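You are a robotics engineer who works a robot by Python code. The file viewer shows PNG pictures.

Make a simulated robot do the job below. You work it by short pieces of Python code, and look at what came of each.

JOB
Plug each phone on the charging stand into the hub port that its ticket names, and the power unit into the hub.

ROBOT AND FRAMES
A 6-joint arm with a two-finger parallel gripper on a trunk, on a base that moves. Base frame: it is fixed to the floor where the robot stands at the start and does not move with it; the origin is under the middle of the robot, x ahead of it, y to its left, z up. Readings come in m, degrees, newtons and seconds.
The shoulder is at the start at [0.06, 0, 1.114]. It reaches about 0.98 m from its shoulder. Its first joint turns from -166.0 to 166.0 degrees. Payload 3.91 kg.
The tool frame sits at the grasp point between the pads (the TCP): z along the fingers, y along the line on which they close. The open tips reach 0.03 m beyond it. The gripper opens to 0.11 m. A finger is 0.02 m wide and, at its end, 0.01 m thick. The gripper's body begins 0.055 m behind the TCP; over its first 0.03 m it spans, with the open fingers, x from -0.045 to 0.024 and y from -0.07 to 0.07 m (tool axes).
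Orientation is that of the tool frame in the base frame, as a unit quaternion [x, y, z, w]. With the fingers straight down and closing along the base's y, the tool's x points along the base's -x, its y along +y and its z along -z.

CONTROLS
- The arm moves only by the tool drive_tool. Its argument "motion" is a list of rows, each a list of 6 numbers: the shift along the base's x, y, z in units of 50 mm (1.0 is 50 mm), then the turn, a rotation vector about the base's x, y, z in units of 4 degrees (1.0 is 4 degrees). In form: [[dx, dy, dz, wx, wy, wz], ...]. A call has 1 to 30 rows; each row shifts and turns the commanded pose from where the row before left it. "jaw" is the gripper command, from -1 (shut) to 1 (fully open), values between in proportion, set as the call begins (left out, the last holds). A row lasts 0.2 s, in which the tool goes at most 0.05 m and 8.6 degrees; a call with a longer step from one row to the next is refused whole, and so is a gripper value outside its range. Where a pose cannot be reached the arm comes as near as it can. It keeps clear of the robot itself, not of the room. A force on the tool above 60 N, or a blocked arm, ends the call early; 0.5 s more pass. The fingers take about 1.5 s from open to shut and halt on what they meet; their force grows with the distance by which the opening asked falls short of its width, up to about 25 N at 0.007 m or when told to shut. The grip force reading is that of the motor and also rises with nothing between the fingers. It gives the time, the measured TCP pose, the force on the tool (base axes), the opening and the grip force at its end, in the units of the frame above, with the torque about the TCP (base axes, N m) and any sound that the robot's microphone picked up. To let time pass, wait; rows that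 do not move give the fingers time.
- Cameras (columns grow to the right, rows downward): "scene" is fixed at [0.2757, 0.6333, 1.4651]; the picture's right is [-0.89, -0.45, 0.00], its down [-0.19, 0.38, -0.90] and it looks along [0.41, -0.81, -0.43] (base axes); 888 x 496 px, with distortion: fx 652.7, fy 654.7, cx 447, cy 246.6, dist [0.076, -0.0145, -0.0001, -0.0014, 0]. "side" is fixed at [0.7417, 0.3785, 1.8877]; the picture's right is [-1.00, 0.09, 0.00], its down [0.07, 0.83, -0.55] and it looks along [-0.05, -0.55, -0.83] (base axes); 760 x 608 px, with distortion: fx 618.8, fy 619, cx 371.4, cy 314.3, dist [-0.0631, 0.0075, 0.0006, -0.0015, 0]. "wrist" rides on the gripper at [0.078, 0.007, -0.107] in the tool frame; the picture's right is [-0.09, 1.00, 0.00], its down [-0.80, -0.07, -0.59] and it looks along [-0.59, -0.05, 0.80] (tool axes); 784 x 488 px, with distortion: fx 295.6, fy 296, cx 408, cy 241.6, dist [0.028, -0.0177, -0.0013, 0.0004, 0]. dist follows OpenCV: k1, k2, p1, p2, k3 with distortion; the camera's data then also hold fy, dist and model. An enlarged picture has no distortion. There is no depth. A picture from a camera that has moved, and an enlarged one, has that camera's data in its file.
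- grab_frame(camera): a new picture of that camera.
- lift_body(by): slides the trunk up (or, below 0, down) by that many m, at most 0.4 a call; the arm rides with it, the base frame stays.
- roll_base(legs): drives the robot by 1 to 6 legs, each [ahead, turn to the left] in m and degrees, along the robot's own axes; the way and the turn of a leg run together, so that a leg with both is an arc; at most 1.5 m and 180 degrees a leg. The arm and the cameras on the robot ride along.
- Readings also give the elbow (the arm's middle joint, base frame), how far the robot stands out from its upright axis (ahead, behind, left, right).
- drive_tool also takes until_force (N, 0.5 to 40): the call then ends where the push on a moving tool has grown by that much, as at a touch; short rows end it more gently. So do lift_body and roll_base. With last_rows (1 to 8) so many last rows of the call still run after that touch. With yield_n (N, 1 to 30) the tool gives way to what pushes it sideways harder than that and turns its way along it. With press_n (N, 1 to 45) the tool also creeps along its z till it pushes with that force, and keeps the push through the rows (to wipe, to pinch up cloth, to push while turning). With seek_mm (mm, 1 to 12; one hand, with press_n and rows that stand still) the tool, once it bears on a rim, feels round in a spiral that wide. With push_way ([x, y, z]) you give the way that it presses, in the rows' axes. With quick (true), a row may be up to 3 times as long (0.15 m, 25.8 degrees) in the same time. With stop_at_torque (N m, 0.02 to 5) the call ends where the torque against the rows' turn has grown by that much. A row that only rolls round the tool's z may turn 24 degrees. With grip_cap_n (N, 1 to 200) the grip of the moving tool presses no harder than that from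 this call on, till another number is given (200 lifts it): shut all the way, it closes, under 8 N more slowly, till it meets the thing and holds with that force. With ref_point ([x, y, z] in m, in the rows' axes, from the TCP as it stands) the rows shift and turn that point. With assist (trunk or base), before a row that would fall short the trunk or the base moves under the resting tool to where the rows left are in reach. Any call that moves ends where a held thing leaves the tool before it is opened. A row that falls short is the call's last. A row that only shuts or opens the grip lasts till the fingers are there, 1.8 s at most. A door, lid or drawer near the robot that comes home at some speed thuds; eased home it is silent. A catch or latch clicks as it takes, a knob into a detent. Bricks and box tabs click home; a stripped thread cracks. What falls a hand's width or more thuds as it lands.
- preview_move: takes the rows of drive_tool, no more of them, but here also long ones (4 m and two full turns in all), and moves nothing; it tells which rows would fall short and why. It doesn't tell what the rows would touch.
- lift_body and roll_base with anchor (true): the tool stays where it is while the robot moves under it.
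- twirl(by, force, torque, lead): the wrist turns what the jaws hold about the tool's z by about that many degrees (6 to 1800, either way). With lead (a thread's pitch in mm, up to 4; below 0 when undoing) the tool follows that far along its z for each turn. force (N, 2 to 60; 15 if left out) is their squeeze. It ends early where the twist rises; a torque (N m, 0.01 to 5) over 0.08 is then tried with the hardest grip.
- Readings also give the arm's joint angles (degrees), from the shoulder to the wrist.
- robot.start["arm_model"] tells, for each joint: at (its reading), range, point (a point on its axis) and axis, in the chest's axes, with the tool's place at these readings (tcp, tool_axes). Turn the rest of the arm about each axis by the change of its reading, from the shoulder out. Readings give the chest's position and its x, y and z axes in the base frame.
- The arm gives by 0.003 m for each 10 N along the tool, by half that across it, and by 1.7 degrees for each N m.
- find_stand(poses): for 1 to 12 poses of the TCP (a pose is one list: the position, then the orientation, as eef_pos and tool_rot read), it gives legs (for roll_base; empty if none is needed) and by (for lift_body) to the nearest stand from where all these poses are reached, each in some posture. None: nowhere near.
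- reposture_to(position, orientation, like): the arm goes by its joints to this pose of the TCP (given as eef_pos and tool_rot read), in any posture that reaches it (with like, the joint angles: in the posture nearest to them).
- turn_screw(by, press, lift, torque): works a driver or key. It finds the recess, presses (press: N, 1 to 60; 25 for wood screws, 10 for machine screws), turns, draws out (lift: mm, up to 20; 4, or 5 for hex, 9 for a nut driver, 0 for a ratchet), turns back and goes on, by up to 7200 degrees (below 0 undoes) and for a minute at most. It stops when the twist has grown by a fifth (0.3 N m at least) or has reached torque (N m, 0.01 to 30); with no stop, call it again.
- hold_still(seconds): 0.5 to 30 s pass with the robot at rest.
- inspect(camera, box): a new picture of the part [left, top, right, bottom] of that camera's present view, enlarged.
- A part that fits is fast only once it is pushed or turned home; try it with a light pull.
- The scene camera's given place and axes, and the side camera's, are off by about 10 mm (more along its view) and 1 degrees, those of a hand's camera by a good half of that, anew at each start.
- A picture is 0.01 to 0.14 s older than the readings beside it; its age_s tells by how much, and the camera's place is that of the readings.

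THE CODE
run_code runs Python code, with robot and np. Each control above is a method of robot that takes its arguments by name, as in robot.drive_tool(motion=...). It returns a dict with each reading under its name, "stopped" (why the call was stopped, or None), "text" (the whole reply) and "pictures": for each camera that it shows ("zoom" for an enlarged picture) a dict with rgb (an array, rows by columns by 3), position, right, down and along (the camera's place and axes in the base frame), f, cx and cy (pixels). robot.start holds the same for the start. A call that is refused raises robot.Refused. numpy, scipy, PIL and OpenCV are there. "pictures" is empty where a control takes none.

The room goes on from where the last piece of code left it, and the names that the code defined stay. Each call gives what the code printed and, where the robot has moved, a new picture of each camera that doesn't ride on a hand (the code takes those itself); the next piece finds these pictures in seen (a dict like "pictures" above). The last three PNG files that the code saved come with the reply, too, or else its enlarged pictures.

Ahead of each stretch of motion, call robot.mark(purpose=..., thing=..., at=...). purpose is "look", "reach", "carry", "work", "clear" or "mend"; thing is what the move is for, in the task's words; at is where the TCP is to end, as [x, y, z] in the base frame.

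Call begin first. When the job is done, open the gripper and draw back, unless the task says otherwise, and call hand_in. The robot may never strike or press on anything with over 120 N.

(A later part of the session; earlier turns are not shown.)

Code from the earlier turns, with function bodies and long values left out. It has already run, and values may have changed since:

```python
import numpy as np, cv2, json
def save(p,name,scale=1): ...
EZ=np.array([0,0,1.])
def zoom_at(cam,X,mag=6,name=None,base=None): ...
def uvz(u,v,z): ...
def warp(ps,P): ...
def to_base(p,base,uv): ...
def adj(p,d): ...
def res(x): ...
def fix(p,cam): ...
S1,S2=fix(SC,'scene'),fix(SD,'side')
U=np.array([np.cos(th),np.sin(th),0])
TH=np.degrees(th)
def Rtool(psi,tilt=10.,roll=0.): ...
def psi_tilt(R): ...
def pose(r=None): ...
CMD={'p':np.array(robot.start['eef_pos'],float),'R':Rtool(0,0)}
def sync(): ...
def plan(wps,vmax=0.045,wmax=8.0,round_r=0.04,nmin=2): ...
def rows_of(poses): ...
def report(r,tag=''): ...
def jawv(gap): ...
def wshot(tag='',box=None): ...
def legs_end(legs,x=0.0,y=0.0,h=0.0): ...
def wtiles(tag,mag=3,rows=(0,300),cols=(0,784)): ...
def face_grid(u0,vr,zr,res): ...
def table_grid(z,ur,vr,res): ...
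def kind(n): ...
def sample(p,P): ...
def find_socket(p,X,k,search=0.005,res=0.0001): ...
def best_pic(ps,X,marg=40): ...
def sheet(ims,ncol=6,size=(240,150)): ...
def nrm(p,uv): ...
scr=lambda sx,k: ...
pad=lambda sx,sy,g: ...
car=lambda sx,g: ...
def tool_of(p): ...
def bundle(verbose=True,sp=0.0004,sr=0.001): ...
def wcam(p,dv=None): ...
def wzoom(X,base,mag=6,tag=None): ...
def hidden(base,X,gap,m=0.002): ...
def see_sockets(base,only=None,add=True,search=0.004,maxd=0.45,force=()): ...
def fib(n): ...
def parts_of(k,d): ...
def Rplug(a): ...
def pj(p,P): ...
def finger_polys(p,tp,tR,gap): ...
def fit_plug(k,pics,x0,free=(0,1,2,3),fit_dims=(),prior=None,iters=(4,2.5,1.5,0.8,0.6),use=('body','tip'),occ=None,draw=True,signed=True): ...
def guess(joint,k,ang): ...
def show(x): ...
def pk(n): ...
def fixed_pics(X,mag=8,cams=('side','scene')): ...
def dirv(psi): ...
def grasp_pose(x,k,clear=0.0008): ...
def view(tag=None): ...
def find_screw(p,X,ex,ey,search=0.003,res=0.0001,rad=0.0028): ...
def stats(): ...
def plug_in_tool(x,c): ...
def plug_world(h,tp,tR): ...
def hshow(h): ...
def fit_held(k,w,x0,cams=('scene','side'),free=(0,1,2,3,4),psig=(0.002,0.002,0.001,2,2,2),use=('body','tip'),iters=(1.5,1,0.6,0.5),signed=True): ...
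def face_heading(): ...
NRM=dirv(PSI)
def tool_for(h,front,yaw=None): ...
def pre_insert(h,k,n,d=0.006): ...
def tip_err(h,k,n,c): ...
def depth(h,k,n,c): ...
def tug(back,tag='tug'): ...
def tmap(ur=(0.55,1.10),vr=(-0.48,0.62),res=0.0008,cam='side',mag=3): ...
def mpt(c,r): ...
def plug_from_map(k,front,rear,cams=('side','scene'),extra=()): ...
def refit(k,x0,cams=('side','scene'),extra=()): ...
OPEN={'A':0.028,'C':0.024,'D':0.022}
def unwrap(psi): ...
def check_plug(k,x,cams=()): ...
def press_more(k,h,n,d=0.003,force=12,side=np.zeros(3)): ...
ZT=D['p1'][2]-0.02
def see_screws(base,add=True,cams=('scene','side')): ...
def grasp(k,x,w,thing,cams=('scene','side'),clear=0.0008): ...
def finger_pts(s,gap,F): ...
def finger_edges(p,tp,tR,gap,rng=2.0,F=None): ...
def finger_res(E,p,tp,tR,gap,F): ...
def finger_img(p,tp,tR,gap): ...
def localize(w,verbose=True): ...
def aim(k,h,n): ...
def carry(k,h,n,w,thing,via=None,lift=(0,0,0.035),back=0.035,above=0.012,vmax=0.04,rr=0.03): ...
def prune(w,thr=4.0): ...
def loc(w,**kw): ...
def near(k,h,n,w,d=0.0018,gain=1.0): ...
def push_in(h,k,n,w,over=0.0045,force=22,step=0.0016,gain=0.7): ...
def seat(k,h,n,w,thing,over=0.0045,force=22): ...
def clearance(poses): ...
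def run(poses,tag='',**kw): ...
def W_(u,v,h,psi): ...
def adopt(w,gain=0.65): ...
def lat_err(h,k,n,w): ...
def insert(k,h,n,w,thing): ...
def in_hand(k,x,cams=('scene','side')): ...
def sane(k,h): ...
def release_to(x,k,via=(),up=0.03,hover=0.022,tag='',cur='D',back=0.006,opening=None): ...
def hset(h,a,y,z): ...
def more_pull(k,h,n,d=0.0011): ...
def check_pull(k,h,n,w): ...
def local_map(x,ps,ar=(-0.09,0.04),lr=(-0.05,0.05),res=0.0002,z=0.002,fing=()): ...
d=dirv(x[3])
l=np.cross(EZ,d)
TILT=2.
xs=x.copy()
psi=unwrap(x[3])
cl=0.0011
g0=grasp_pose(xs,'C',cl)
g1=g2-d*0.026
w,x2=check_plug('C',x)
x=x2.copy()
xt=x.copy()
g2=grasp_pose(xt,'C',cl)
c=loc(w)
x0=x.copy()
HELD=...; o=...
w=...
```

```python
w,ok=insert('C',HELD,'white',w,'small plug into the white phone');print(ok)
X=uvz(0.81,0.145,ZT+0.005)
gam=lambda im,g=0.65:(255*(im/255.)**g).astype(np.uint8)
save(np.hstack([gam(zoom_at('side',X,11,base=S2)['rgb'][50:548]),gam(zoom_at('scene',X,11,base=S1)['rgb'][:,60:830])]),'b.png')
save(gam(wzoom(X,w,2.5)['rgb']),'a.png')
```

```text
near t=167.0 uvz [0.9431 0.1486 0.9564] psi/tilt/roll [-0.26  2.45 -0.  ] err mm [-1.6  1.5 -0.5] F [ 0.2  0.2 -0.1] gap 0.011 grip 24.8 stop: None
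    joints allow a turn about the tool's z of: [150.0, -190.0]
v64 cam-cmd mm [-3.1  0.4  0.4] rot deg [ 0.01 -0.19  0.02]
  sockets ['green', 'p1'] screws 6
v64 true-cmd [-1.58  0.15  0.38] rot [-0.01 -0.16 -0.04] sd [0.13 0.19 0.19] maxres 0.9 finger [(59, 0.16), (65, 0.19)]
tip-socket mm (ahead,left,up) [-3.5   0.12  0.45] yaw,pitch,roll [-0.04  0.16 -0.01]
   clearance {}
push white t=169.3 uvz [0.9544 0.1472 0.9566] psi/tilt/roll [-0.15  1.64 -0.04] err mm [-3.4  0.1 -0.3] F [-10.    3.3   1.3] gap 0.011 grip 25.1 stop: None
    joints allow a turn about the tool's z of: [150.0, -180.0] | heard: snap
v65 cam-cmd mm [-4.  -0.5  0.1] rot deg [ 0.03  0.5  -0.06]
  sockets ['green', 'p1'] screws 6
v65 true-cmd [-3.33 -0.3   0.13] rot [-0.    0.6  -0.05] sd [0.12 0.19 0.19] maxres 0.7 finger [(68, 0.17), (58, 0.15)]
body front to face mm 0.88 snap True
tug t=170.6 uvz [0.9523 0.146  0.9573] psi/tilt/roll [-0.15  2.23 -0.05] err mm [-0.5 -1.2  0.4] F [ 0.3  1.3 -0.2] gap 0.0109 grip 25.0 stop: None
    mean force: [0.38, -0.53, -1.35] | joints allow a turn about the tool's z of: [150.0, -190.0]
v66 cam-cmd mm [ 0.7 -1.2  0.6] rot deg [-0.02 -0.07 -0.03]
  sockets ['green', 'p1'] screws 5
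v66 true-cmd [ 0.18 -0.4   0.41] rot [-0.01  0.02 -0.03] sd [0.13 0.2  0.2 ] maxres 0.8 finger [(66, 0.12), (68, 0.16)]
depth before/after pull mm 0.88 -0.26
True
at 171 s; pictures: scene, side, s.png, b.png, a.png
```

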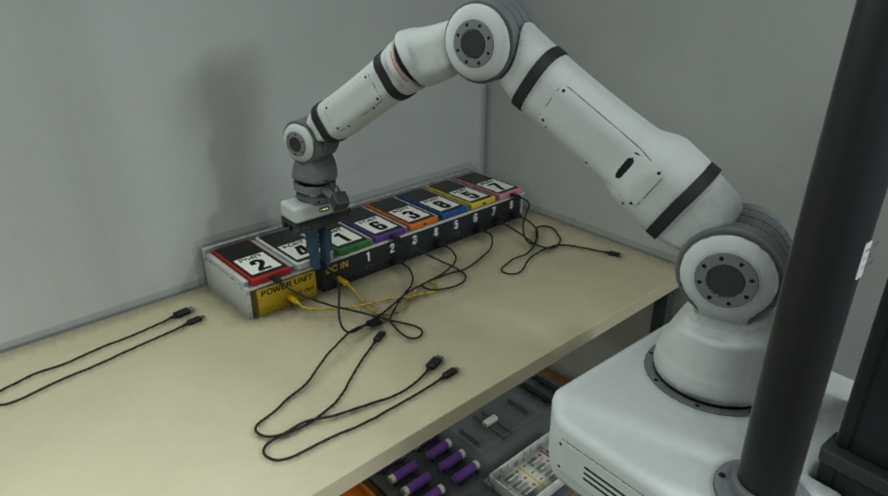

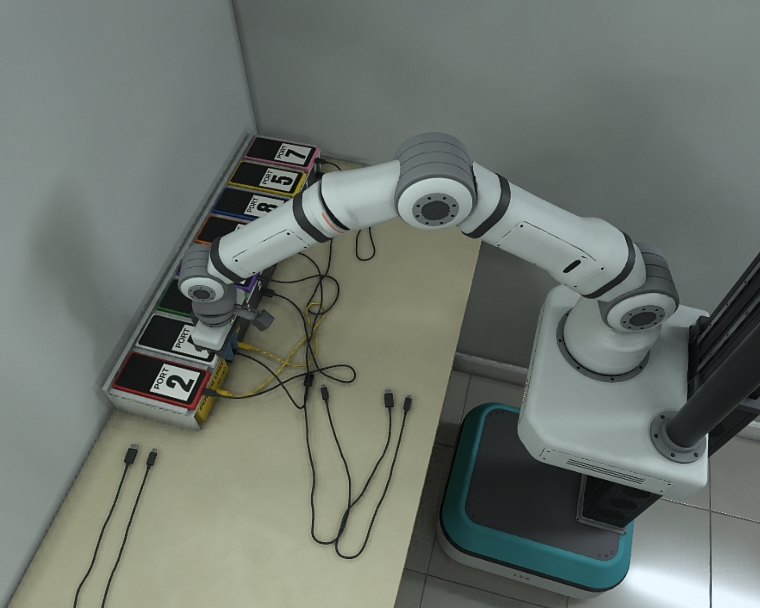

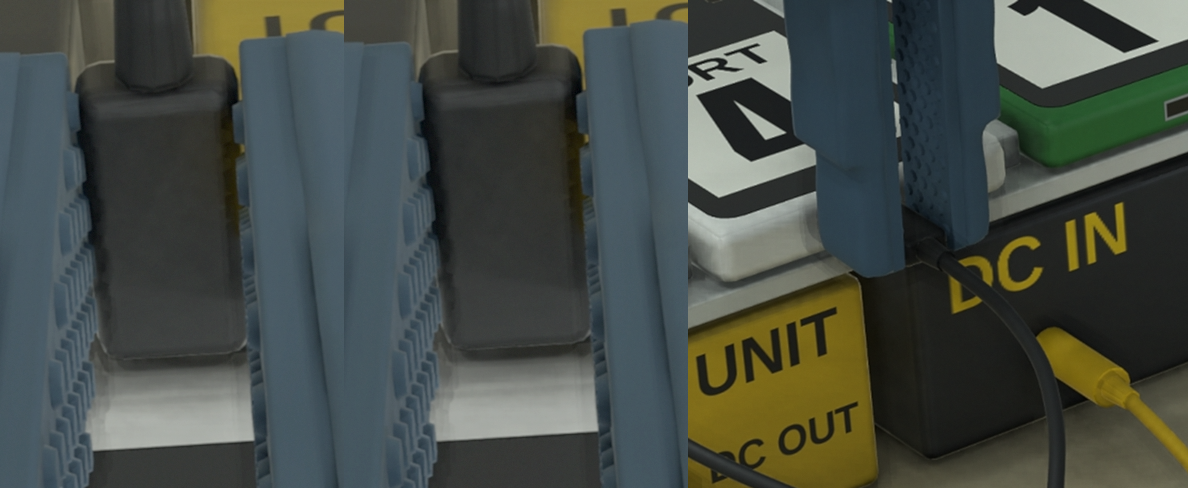

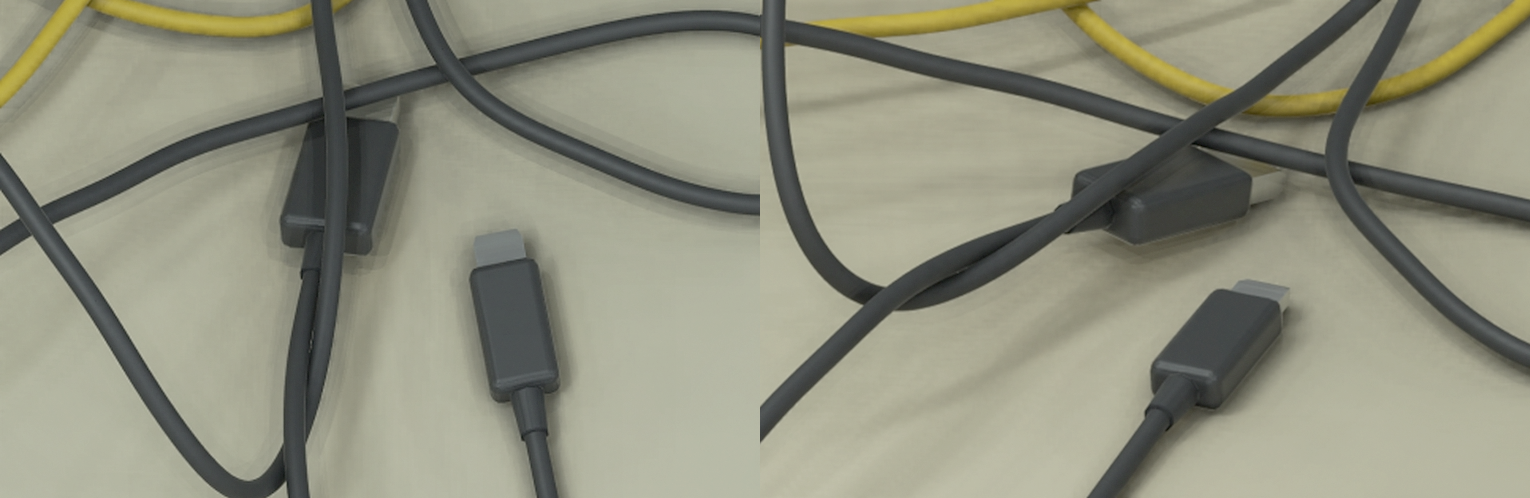

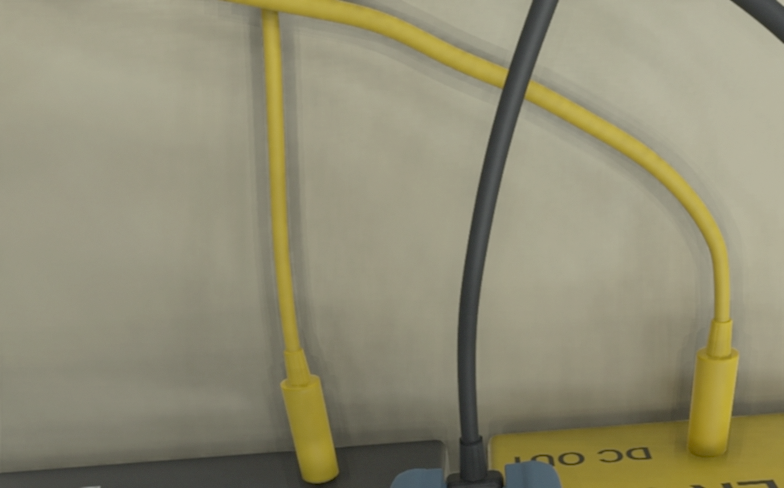

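```python
X=uvz(0.78,0.235,ZT+0.003)
ps=fixed_pics(X,5)
xx=np.r_[X,TH-66,0,0]
save(np.hstack([local_map(xx,[p],ar=(-0.08,0.07),lr=(-0.05,0.05),res=0.00025) for p in ps]),'a.png')
```

```text
at 171 s; pictures: a.png
```

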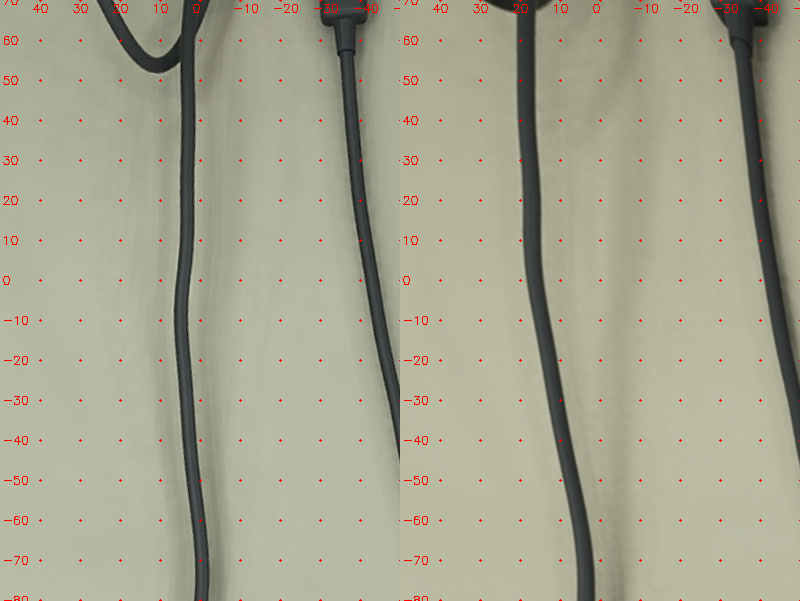

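```python
TILT=5.
psi=TH-66;d=dirv(psi);l=np.cross(EZ,d)
cp=X+0.008*d+0.0024*l;g=cp-d*0.03*np.sin(np.radians(TILT));g[2]=ZT+0.011+0.0305
p0=CMD['p'].copy();a0,t0,_=psi_tilt(CMD['R'])
poses=plan([(p0+[0,0,0.022]-NRM*0.008,a0,t0),(g+[0,0,0.075],psi,TILT),(g,psi,TILT)],round_r=0.03,vmax=0.035)
print(robot.preview_move(motion=rows_of(poses))['text'])
robot.mark(purpose='clear',thing='plug just seated',at=(p0+[0,0,0.022]).tolist())
run([(CMD['p'],CMD['R'])],'open',jaw=jawv(OPEN['C']))
robot.mark(purpose='reach',thing='cord of the cable for the orange phone, to free its plug',at=g.tolist())
r=run(poses,'to cord',jaw=jawv(0.026))
w=view();c=loc(w)
save(np.hstack([gam(wzoom(cp,w,2.5)['rgb'][:,100:684]),gam(zoom_at('scene',cp+0.03*d,6,base=S1)['rgb'][:488,100:750])]),'b.png')
```

```text
every row is in reach
open t=171.4 uvz [0.952  0.147  0.9573] psi/tilt/roll [-0.15  2.23 -0.05] err mm [-0.8 -0.2  0.4] F [ 0.4  0.5 -0.1] gap 0.0238 grip 0.2 stop: None
    mean force: [0.24, 0.01, -0.54] | joints allow a turn about the tool's z of: [150.0, -190.0]
   clearance {}
to cord t=174.5 uvz [0.7833 0.2296 0.9016] psi/tilt/roll [-66.03   5.1   -0.2 ] err mm [-1.1 -1.4  0.1] F [-0.3 -0.1  0.3] gap 0.0261 grip 0.1 stop: None
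    joints allow a turn about the tool's z of: [70.0, -270.0]
v67 cam-cmd mm [-1.9 -2.2  0.1] rot deg [-0.21  0.21 -0.09]
  sockets [] screws 6
v67 true-cmd [-0.61 -0.8   0.68] rot [-0.15  0.19 -0.07] sd [0.13 0.18 0.2 ] maxres 0.6 finger [(30, 0.33), (107, 0.1)]
at 175 s; pictures: scene, side, b.png
```

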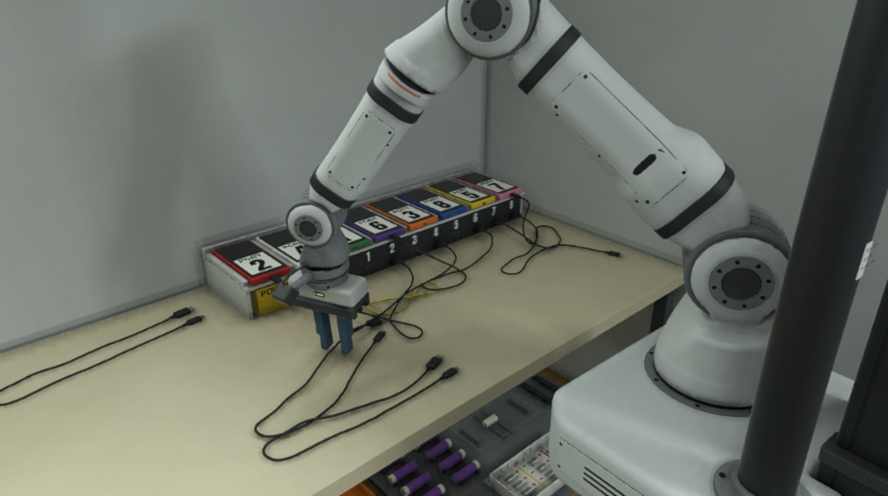

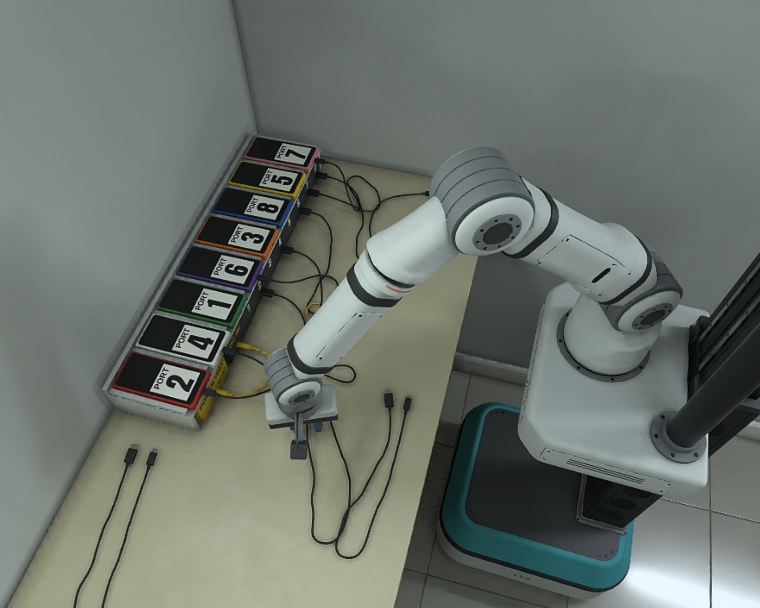

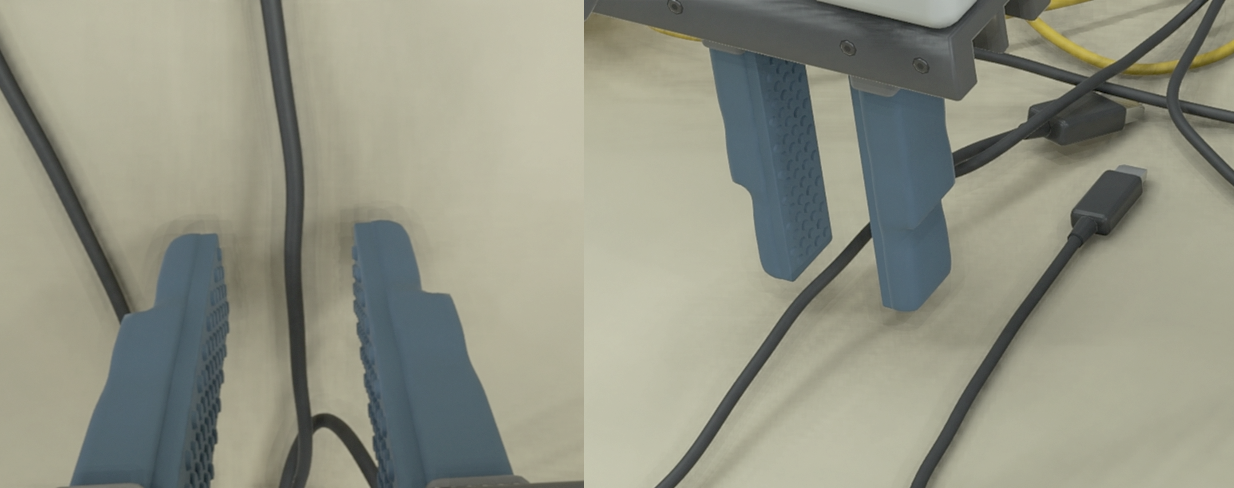

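```python
robot.mark(purpose='work',thing='draw the buried wide plug out by its cord',at=(CMD['p']-0.045*d).tolist())
r=run([(CMD['p'],CMD['R'])],'close',jaw=-1)
pc=CMD['p'].copy()
r=run(plan([(pc-0.045*d+[0,0,0.008],psi,TILT)],vmax=0.008),'draw',until_force=3)
w=view()
save(np.hstack([gam(wzoom(cp+0.01*d,w,2.2)['rgb'][:,100:684]),gam(zoom_at('scene',cp+0.06*d+0.03*U,4.5,base=S1)['rgb'][:488])]),'b.png')
```

```text
close t=175.3 uvz [0.7837 0.2301 0.9021] psi/tilt/roll [-65.86   5.03   0.04] err mm [-0.7 -1.   0.6] F [-0.4  0.7  0.3] gap 0.0026 grip 24.5 stop: None
    mean force: [-0.03, 0.09, -0.02] | joints allow a turn about the tool's z of: [70.0, -270.0]
draw t=177.8 uvz [0.7644 0.2716 0.9085] psi/tilt/roll [-65.86   5.03   0.04] err mm [-1.6 -0.5 -1. ] F [ 0.4 -0.1 -0.6] gap 0.0026 grip 25.1 stop: None
    joints allow a turn about the tool's z of: [60.0, -280.0]
v68 cam-cmd mm [-0.8 -0.2  0.2] rot deg [-0.08 -0.07  0.02]
at 178 s; pictures: scene, side, b.png
```

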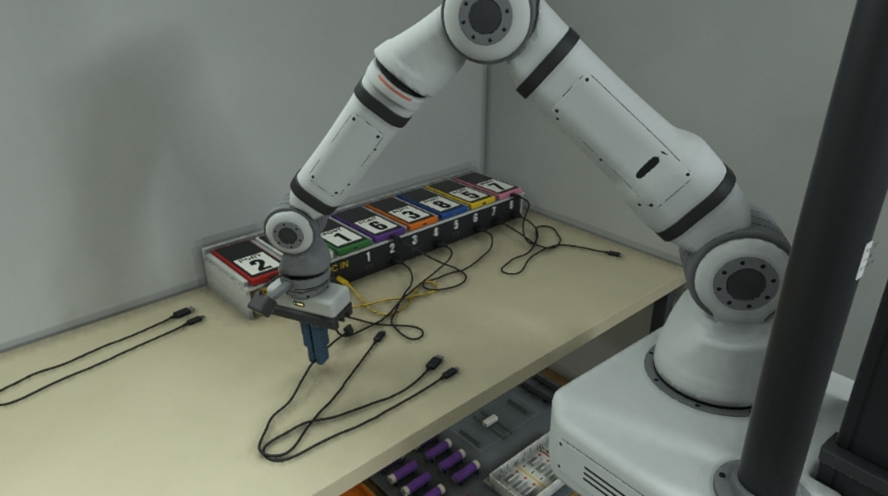

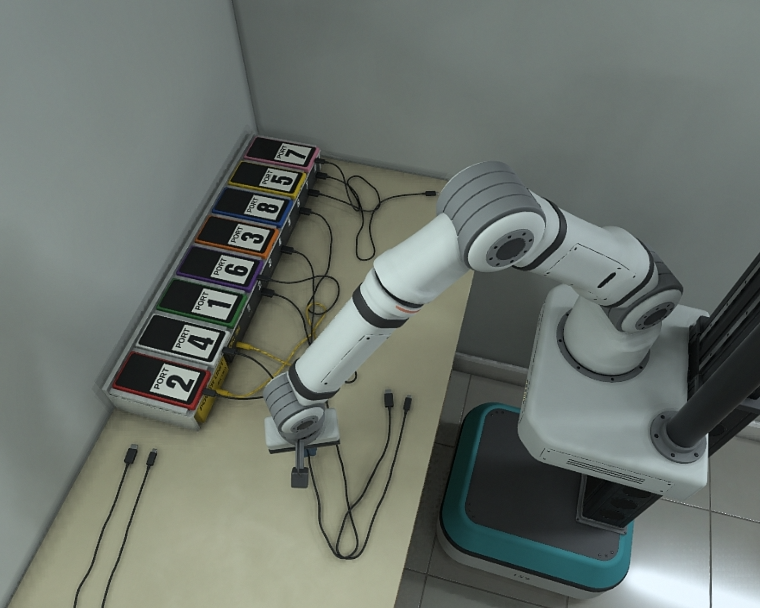

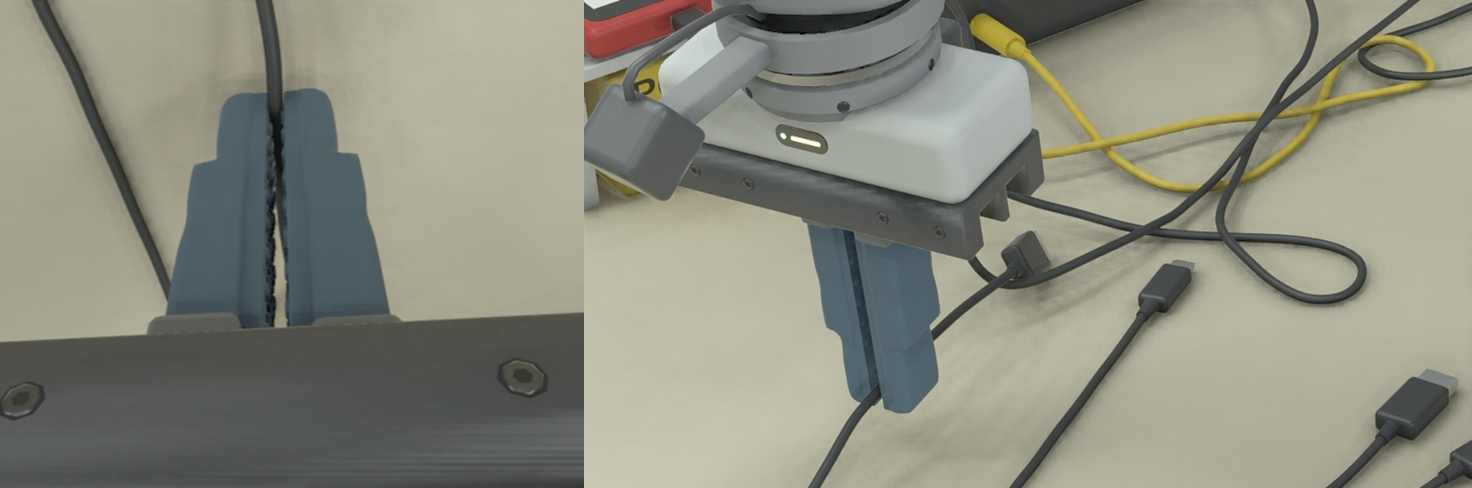

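```python
pc=CMD['p'].copy()
robot.mark(purpose='work',thing='draw the buried wide plug out by its cord',at=(pc+uvz(0.005,0.06,0.04)).tolist())
r=run(plan([(pc+uvz(0.0,0.012,0.04),psi-2,TILT),(pc+uvz(0.005,0.06,0.04),psi-8,TILT)],vmax=0.012,round_r=0.015),'lift over',until_force=3)
save(np.hstack([gam(zoom_at('side',cp+0.0*d,5,base=S2)['rgb'][60:548]),gam(zoom_at('scene',cp+0.0*d+0.03*U,4.5,base=S1)['rgb'][:488])]),'b.png')
```

```text
clearance {}
lift over t=181.9 uvz [0.7699 0.3324 0.948 ] psi/tilt/roll [-73.81   4.94   0.14] err mm [-1.2  0.2 -1.5] F [ 0.6 -0.7 -0.5] gap 0.0026 grip 24.8 stop: None
    joints allow a turn about the tool's z of: [50.0, -290.0]
at 182 s; pictures: scene, side, b.png
```

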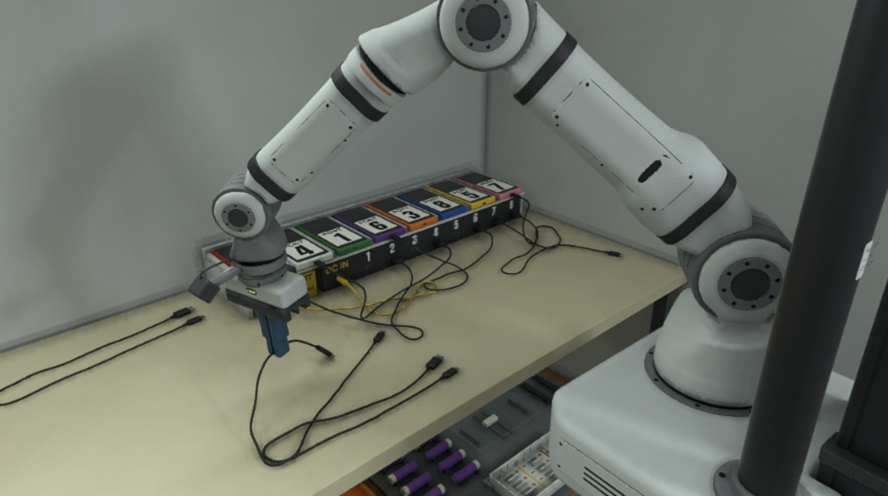

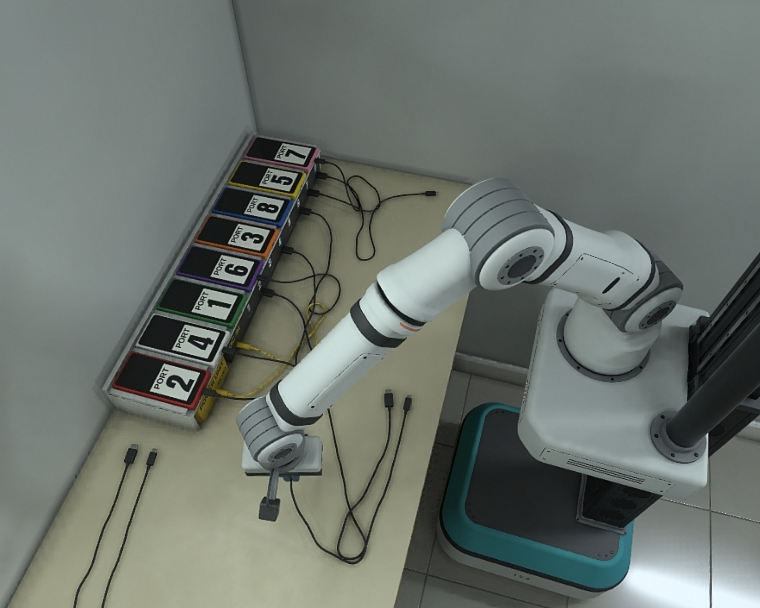

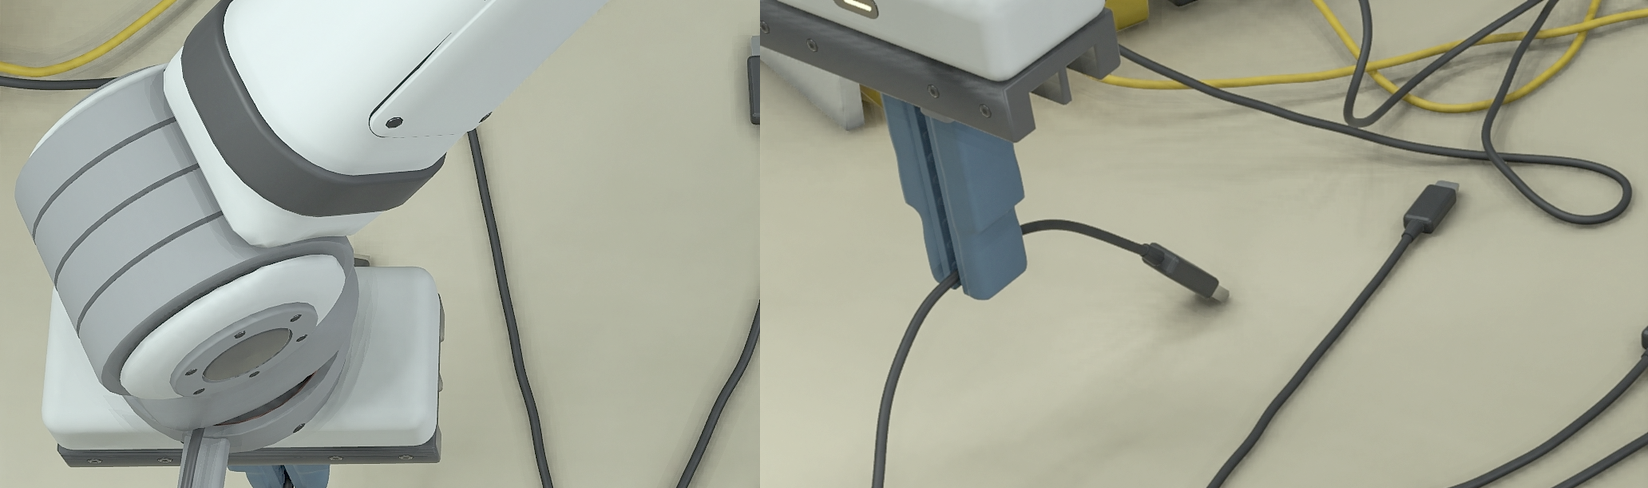

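```python
pc=CMD['p'].copy();tg=pc+uvz(0.003,0.038,0);tg[2]=ZT+0.0305+0.003
robot.mark(purpose='carry',thing='lay the freed wide plug flat on the table',at=tg.tolist())
r=run(plan([(tg,psi-10,TILT)],vmax=0.016),'lay down')
robot.mark(purpose='clear',thing='cord of the cable for the orange phone',at=tg.tolist())
r=run([(CMD['p'],CMD['R'])],'open',jaw=jawv(OPEN['A']))
w=view();c=loc(w)
X=uvz(0.78,0.28,ZT)
save(np.hstack([gam(w['rgb'][:,100:684]),gam(zoom_at('scene',X,6,base=S1)['rgb'][:488])]),'b.png')
save(tmap((0.55,1.02),(-0.05,0.55),cam='scene',mag=4),'m.png')
```

```text
lay down t=183.8 uvz [0.7705 0.3708 0.8931] psi/tilt/roll [-75.85   5.12  -0.09] err mm [-3.5  0.7 -0.4] F [-0.4  1.3 -0.8] gap 0.0026 grip 25.3 stop: None
    joints allow a turn about the tool's z of: [50.0, -290.0]
open t=184.6 uvz [0.7709 0.3712 0.8935] psi/tilt/roll [-75.85   5.12  -0.09] err mm [-3.2  1.  -0. ] F [-1.   0.8 -0.1] gap 0.0282 grip 0.0 stop: None
    mean force: [0.13, 0.0, -0.23] | joints allow a turn about the tool's z of: [50.0, -290.0]
v69 cam-cmd mm [-4.6  0.2  0.1] rot deg [-0.09  0.02  0.06]
  sockets [] screws 2
v69 true-cmd [-1.5   1.93  1.07] rot [-0.04  0.06  0.08] sd [0.23 0.2  0.27] maxres 1.2 finger [(31, 0.32), (99, 0.1)]
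at 185 s; pictures: scene, side, b.png, m.png
```

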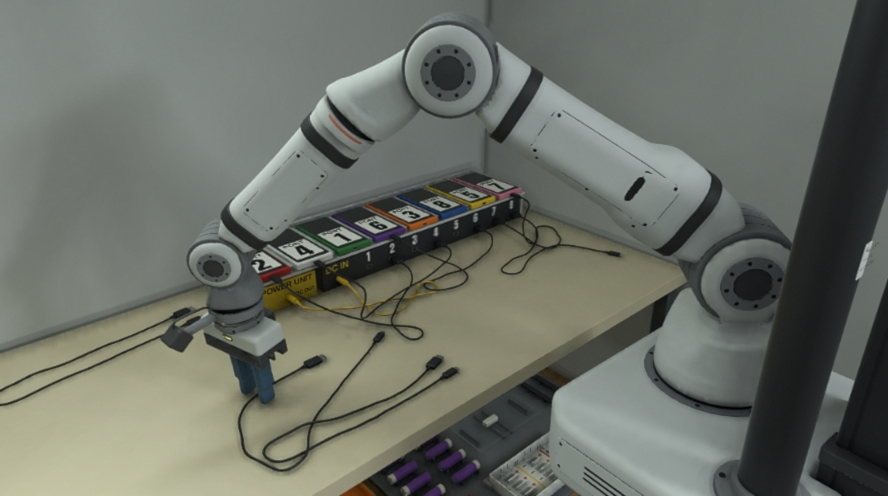

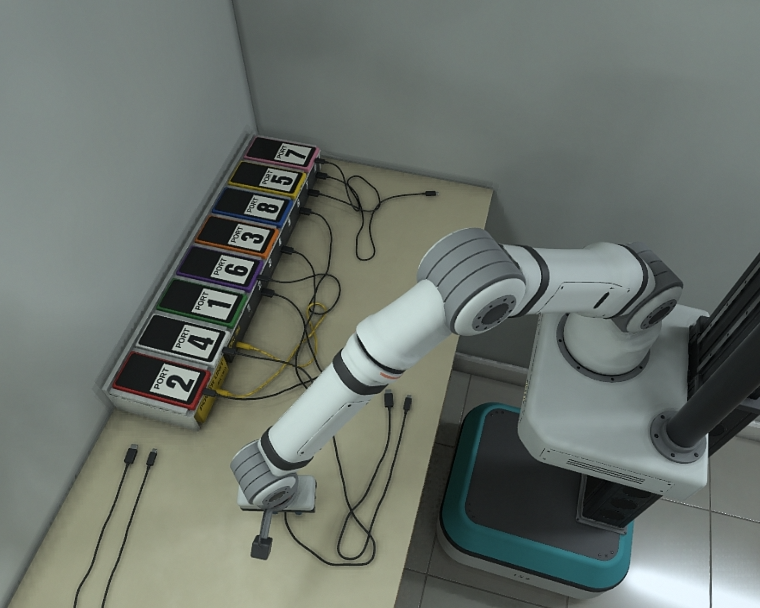

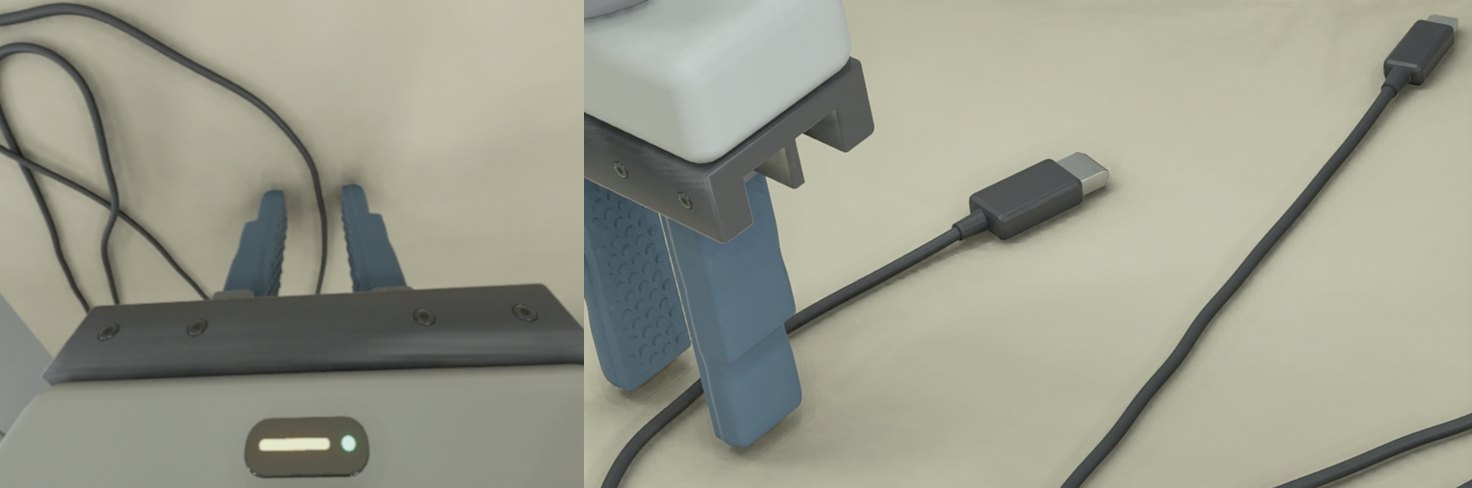

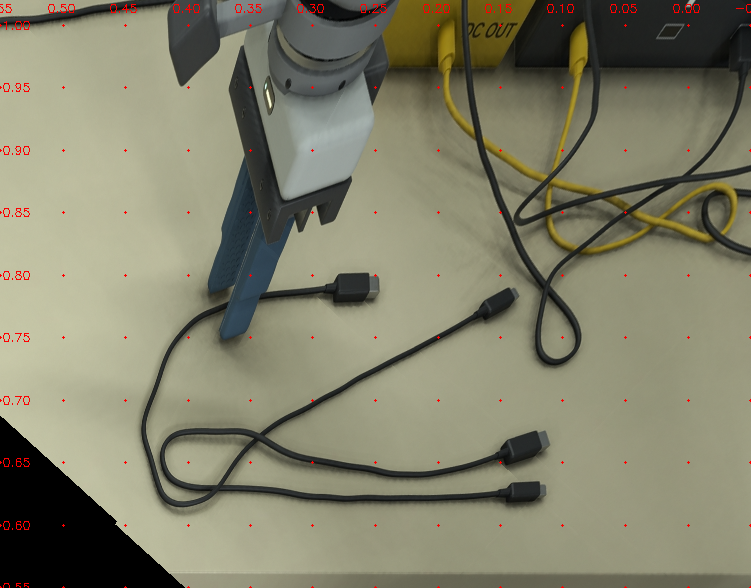

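```python
TILT=10.
x,o=plug_from_map('A',(366,287),(338,288),cams=('scene',));assert float(o['info'].split()[-1])>0.7
x[2]=ZT+0.0042;adopt(w)
g=grasp_pose(x,'A');psi=unwrap(x[3]);a0=psi_tilt(CMD['R'])[0]
robot.mark(purpose='reach',thing='wide plug of the cable for the orange phone',at=g.tolist())
r=run(plan([(CMD['p']+uvz(0.003,-0.012,0.02),a0,7),(g+[0,0,0.02],psi,TILT)],round_r=0.02,vmax=0.035),'pre k3a')
w,x2=check_plug('A',x);assert np.linalg.norm(x2[:3]-x[:3])<0.003
x=x2
w,HELD=grasp('A',x,w,'wide plug of the cable for the orange phone',clear=0.0009);sane('A',HELD)
```

```text
plug [  0.7906   0.2569   0.8639 -87.5847   0.       0.    ] edges [94] inl 0.96
pre k3a t=186.2 uvz [0.7897 0.277  0.9133] psi/tilt/roll [-87.49  10.03   0.01] err mm [-0.1  0.1  1.2] F [-0.   0.1 -0.4] gap 0.0282 grip 0.0 stop: None
    joints allow a turn about the tool's z of: [40.0, -300.0]
v70 cam-cmd mm [-1.  -1.1  1.6] rot deg [-0.08  0.    0.12]
  sockets [] screws 3
v70 true-cmd [-0.29 -0.14  1.51] rot [-0.01  0.01  0.09] sd [0.43 0.48 0.41] maxres 0.7 finger [(72, 0.14)]
was [  0.7906   0.2569   0.8642 -87.5847   0.       0.    ] 
now [  0.7898   0.2566   0.8642 -88.3887   0.       0.    ] edges [102] inl 0.94
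down t=187.6 uvz [0.7888 0.2766 0.8904] psi/tilt/roll [-88.34  10.09  -0.23] err mm [-0.4 -0.  -1.8] F [-0.5 -1.1  1.6] gap 0.0282 grip 0.0 stop: None
    joints allow a turn about the tool's z of: [40.0, -300.0]
close t=188.4 uvz [0.7889 0.2767 0.8904] psi/tilt/roll [-88.33  10.06  -0.07] err mm [-0.3  0.  -1.8] F [0.8 0.8 0.7] gap 0.0148 grip 25.3 stop: None
    mean force: [-0.51, -0.11, 1.16] | joints allow a turn about the tool's z of: [40.0, -300.0]
v71 cam-cmd mm [-0.6 -1.3  0.2] rot deg [ 0.06 -0.01 -0.04]
  sockets [] screws 3
v71 true-cmd [ 0.11 -0.07 -0.02] rot [ 0.04  0.04 -0.02] sd [0.45 0.5  0.45] maxres 0.6 finger [(69, 0.18)]
finger clearance mm 0.88 expected in hand [ 19.95   0.   -28.24   0.     0.04   0.04]
plug [  0.7897   0.2569   0.8639 -88.4351   0.       0.    ] in hand [ 19.68  -0.15 -28.24  -0.03   0.04   0.04] edges [55] inl 0.87
at 188 s; pictures: scene, side, a.png, g.png
```

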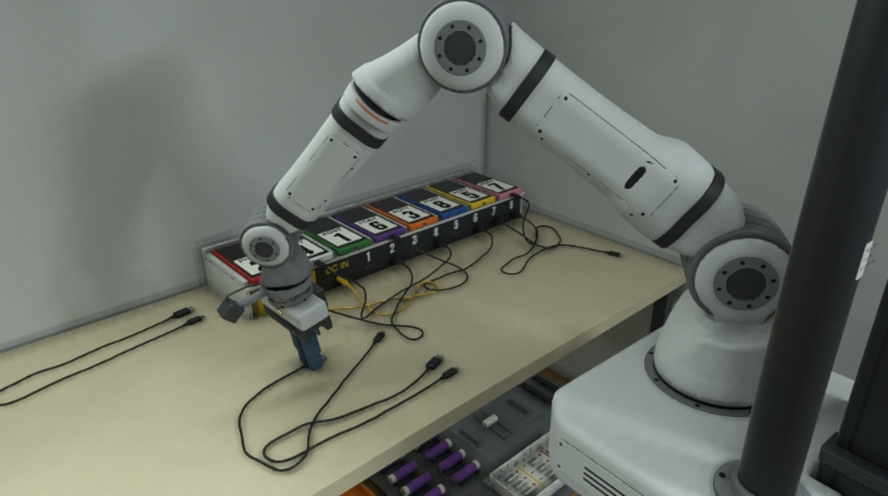

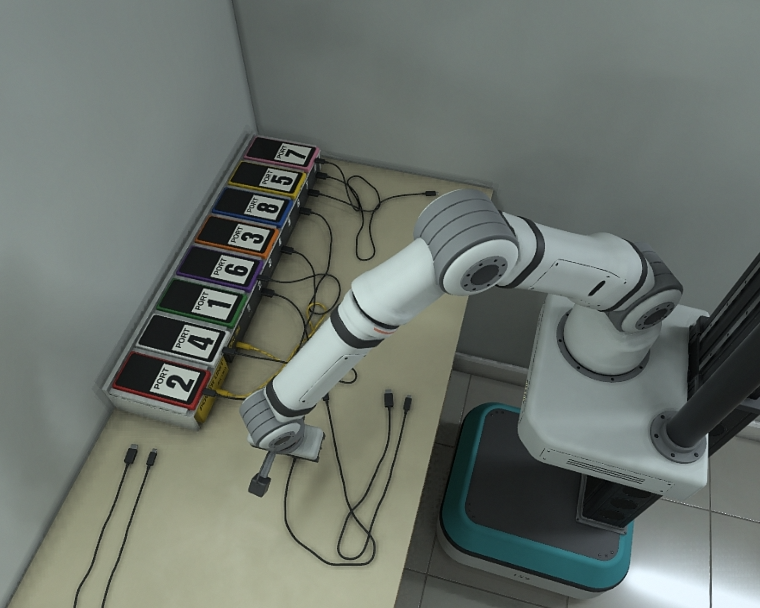

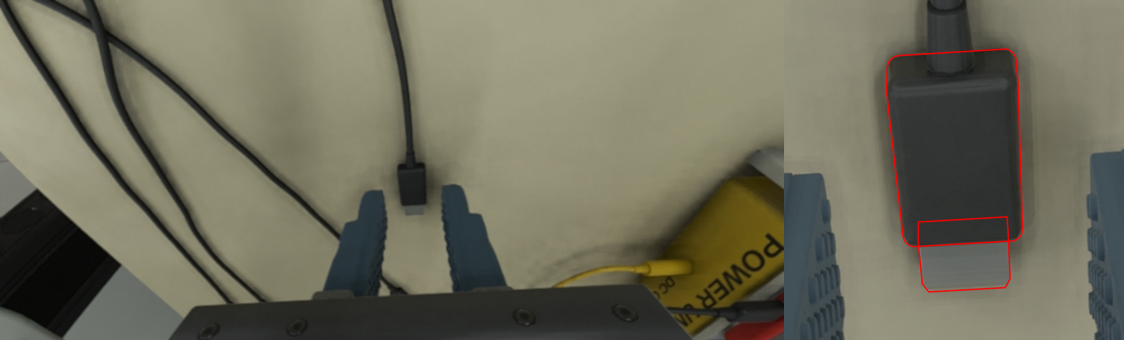

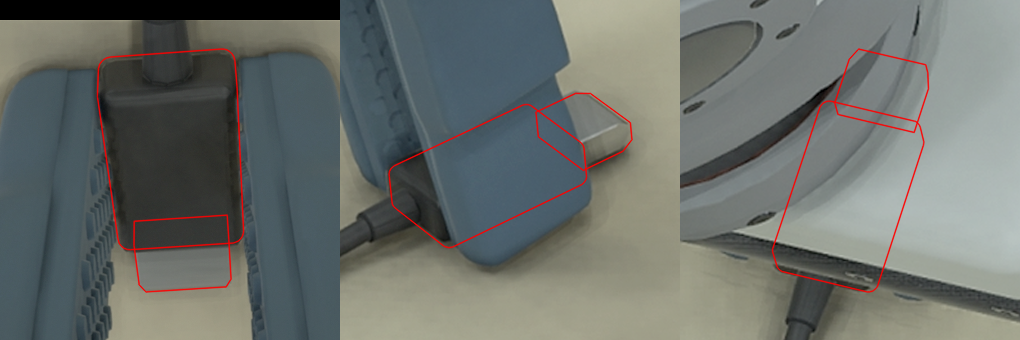

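```python
HELD=hset(HELD,19.4,-0.1,-27.8)
w,H2=carry('A',HELD,'p3',w,'wide plug to hub port 3',lift=(0.02,-0.015,0.085),via=[(0.875,0.13,0.135),(0.905,-0.084,0.128)],back=0.018,above=0.008,rr=0.035,vmax=0.035)
save(tmap((0.55,1.02),(-0.25,0.55)),'m.png')
```

```text
clearance {'over_phones': 0.042}
to p3 t=192.3 uvz [ 0.9333 -0.0847  0.905 ] psi/tilt/roll [-0.35  9.74 -0.24] err mm [-0.6 -1.2 -2.9] F [-0.7  0.6  0.4] gap 0.0148 grip 24.9 stop: None
    joints allow a turn about the tool's z of: [180.0, -160.0]
v72 cam-cmd mm [-0.6 -0.6 -0.9] rot deg [-0.04  0.16 -0.37]
  sockets ['green', 'yellow', 'p1', 'p3', 'p5'] screws 3
v72 true-cmd [-1.46 -0.94 -1.26] rot [-0.16  0.24 -0.25] sd [0.05 0.06 0.05] maxres 0.5 finger []
tip-socket mm (ahead,left,up) [-7.58 -1.14 -1.38] yaw,pitch,roll [-0.25 -0.24 -0.16]
plug [ 0.9519 -0.0848  0.8787 -0.4426 -1.893  -0.1575] in hand [ 19.53  -0.23 -27.83  -0.04  -1.62   0.04] edges [53, 6] inl 0.90
tip-socket mm (ahead,left,up) [-7.45 -1.28 -1.67] yaw,pitch,roll [-0.27 -1.89 -0.16]
at 192 s; pictures: scene, side, a.png, m.png
```

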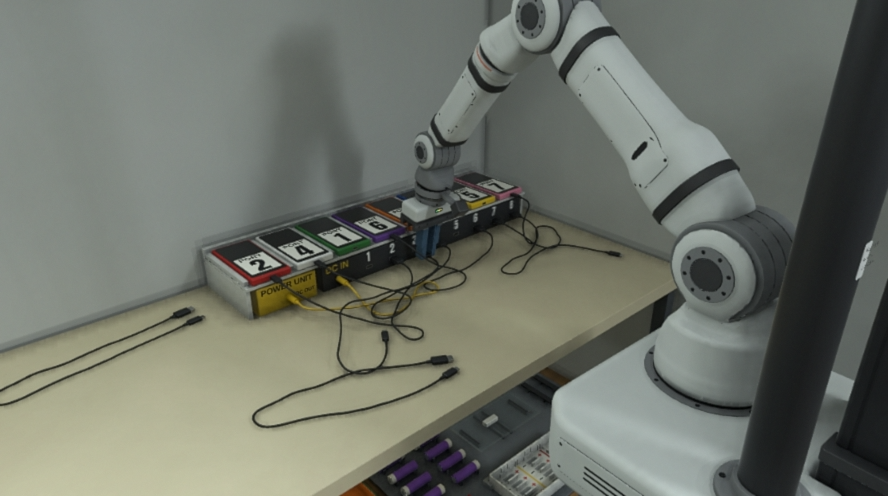

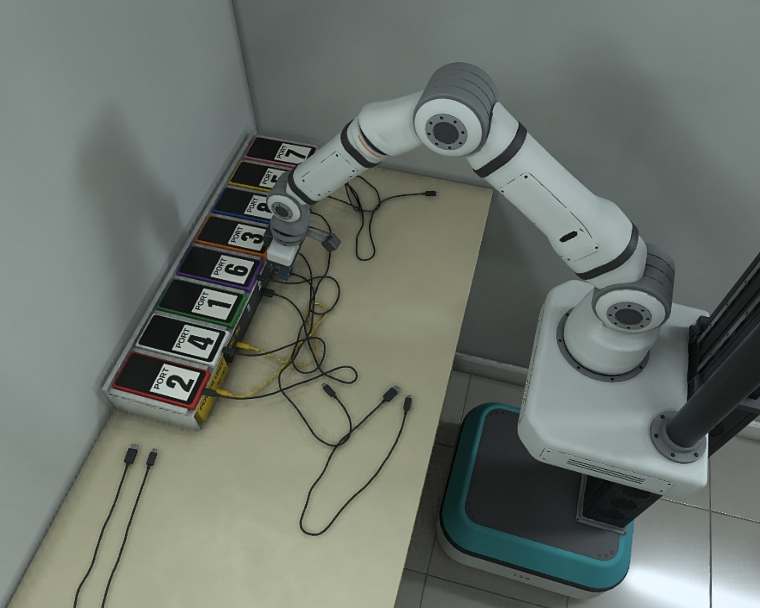

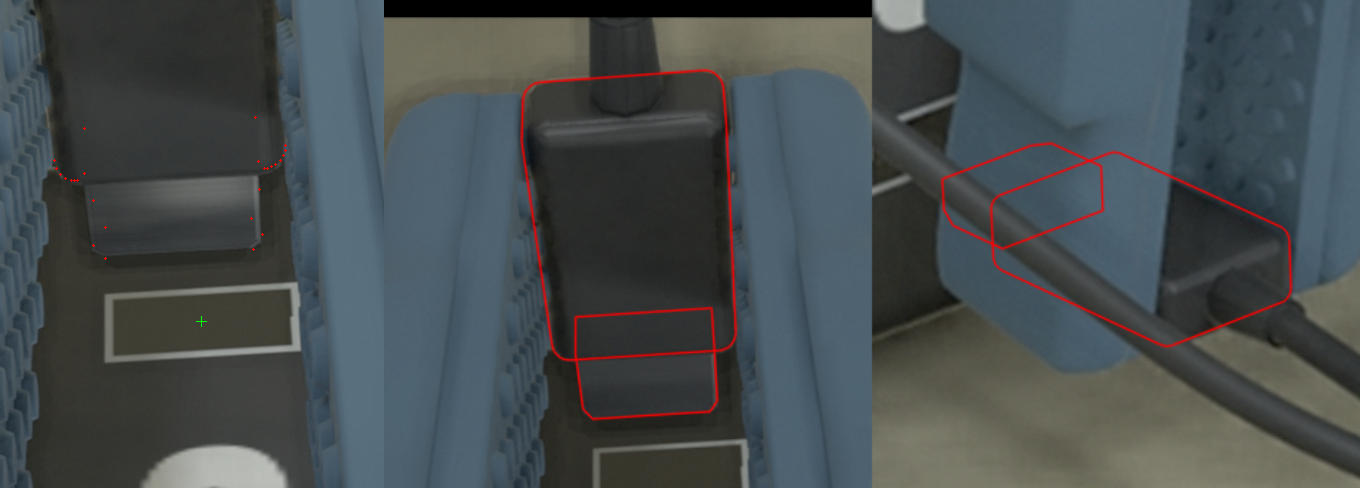

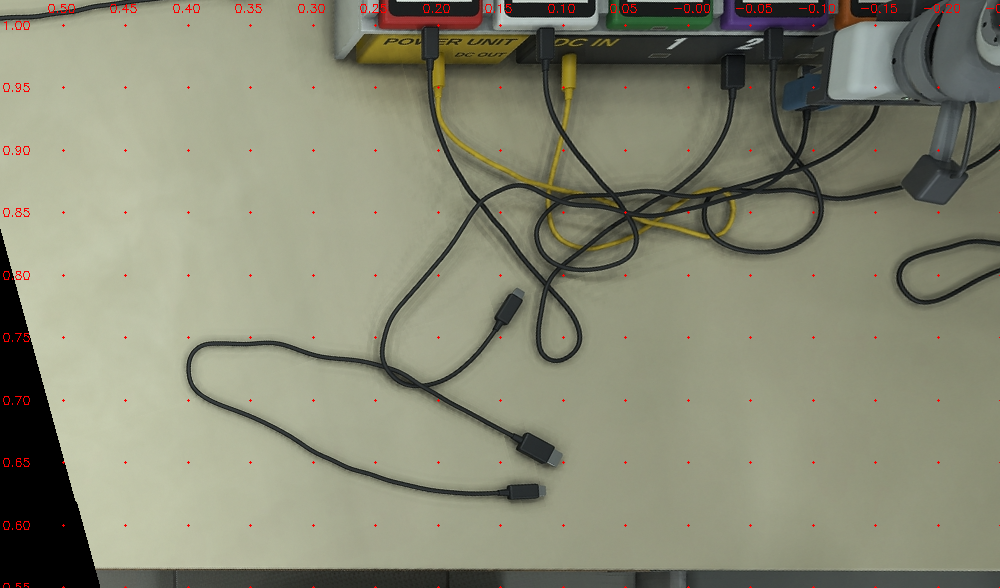

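```python
w,ok=insert('A',HELD,'p3',w,'wide plug into hub port 3');print(ok)
m=tmap((0.55,1.02),(-0.25,0.55))
x,o=plug_from_map('C',(515,296),(502,322));save(o['img'],'b.png')
ps=fixed_pics(x[:3]-0.015*dirv(x[3]),6)
save(np.hstack([local_map(x,[p],ar=(-0.06,0.04),fing=[(-0.0137,-0.012,-0.0228),(-0.0137,0.012,0.0228)]) for p in ps]),'a.png')
```

```text
near t=193.1 uvz [ 0.9401 -0.0843  0.9088] psi/tilt/roll [ 0.15 10.11  0.25] err mm [ 2.2 -0.8  0.9] F [-0.1 -0.   0.2] gap 0.0148 grip 25.2 stop: None
    joints allow a turn about the tool's z of: [180.0, -160.0]
v73 cam-cmd mm [ 1.3 -1.1  0.7] rot deg [ 0.25 -0.15  0.15]
  sockets ['green', 'yellow', 'p1', 'p5'] screws 3
v73 true-cmd [ 0.58 -0.22  0.66] rot [ 0.21 -0.1   0.24] sd [0.06 0.08 0.04] maxres 0.5 finger []
tip-socket mm (ahead,left,up) [-1.37 -0.    0.71] yaw,pitch,roll [0.24 0.1  0.21]
   clearance {'over_phones': 0.028}
push p3 t=195.7 uvz [ 0.9495 -0.0836  0.9081] psi/tilt/roll [0.16 9.29 0.22] err mm [-4.2 -0.1  0.2] F [-13.5  -0.4   4.3] gap 0.0148 grip 24.7 stop: None
    joints allow a turn about the tool's z of: [170.0, -160.0] | heard: snap
v74 cam-cmd mm [-3.9 -0.3 -0.7] rot deg [0.29 0.55 0.13]
  sockets ['p1', 'p5'] screws 3
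v74 true-cmd [-4.22  0.02 -0.11] rot [0.18 0.62 0.23] sd [0.06 0.1  0.06] maxres 0.4 finger [(63, 0.21), (48, 0.16)]
body front to face mm -0.02 snap True
tug t=196.5 uvz [ 0.9491 -0.0836  0.9078] psi/tilt/roll [ 0.01 10.39 -0.03] err mm [ 1.8 -0.1 -0.1] F [ 2.2 -3.2 -1.4] gap 0.0148 grip 25.0 stop: None
    mean force: [1.26, -3.65, -0.34] | joints allow a turn about the tool's z of: [170.0, -160.0]
v75 cam-cmd mm [ 2.1 -1.9 -0. ] rot deg [ 0.04 -0.36  0.03]
  sockets ['p1', 'p5'] screws 3
v75 true-cmd [ 1.72  0.2  -0.42] rot [ 0.04 -0.35  0.1 ] sd [0.06 0.1  0.06] maxres 1.1 finger [(63, 0.15), (50, 0.11)]
depth before/after pull mm -0.02 -0.03
True
plug [  0.7824   0.1371   0.8637 -32.6965   0.       0.    ] edges [85, 64] inl 1.00
at 197 s; pictures: scene, side, s.png, b.png, a.png
```

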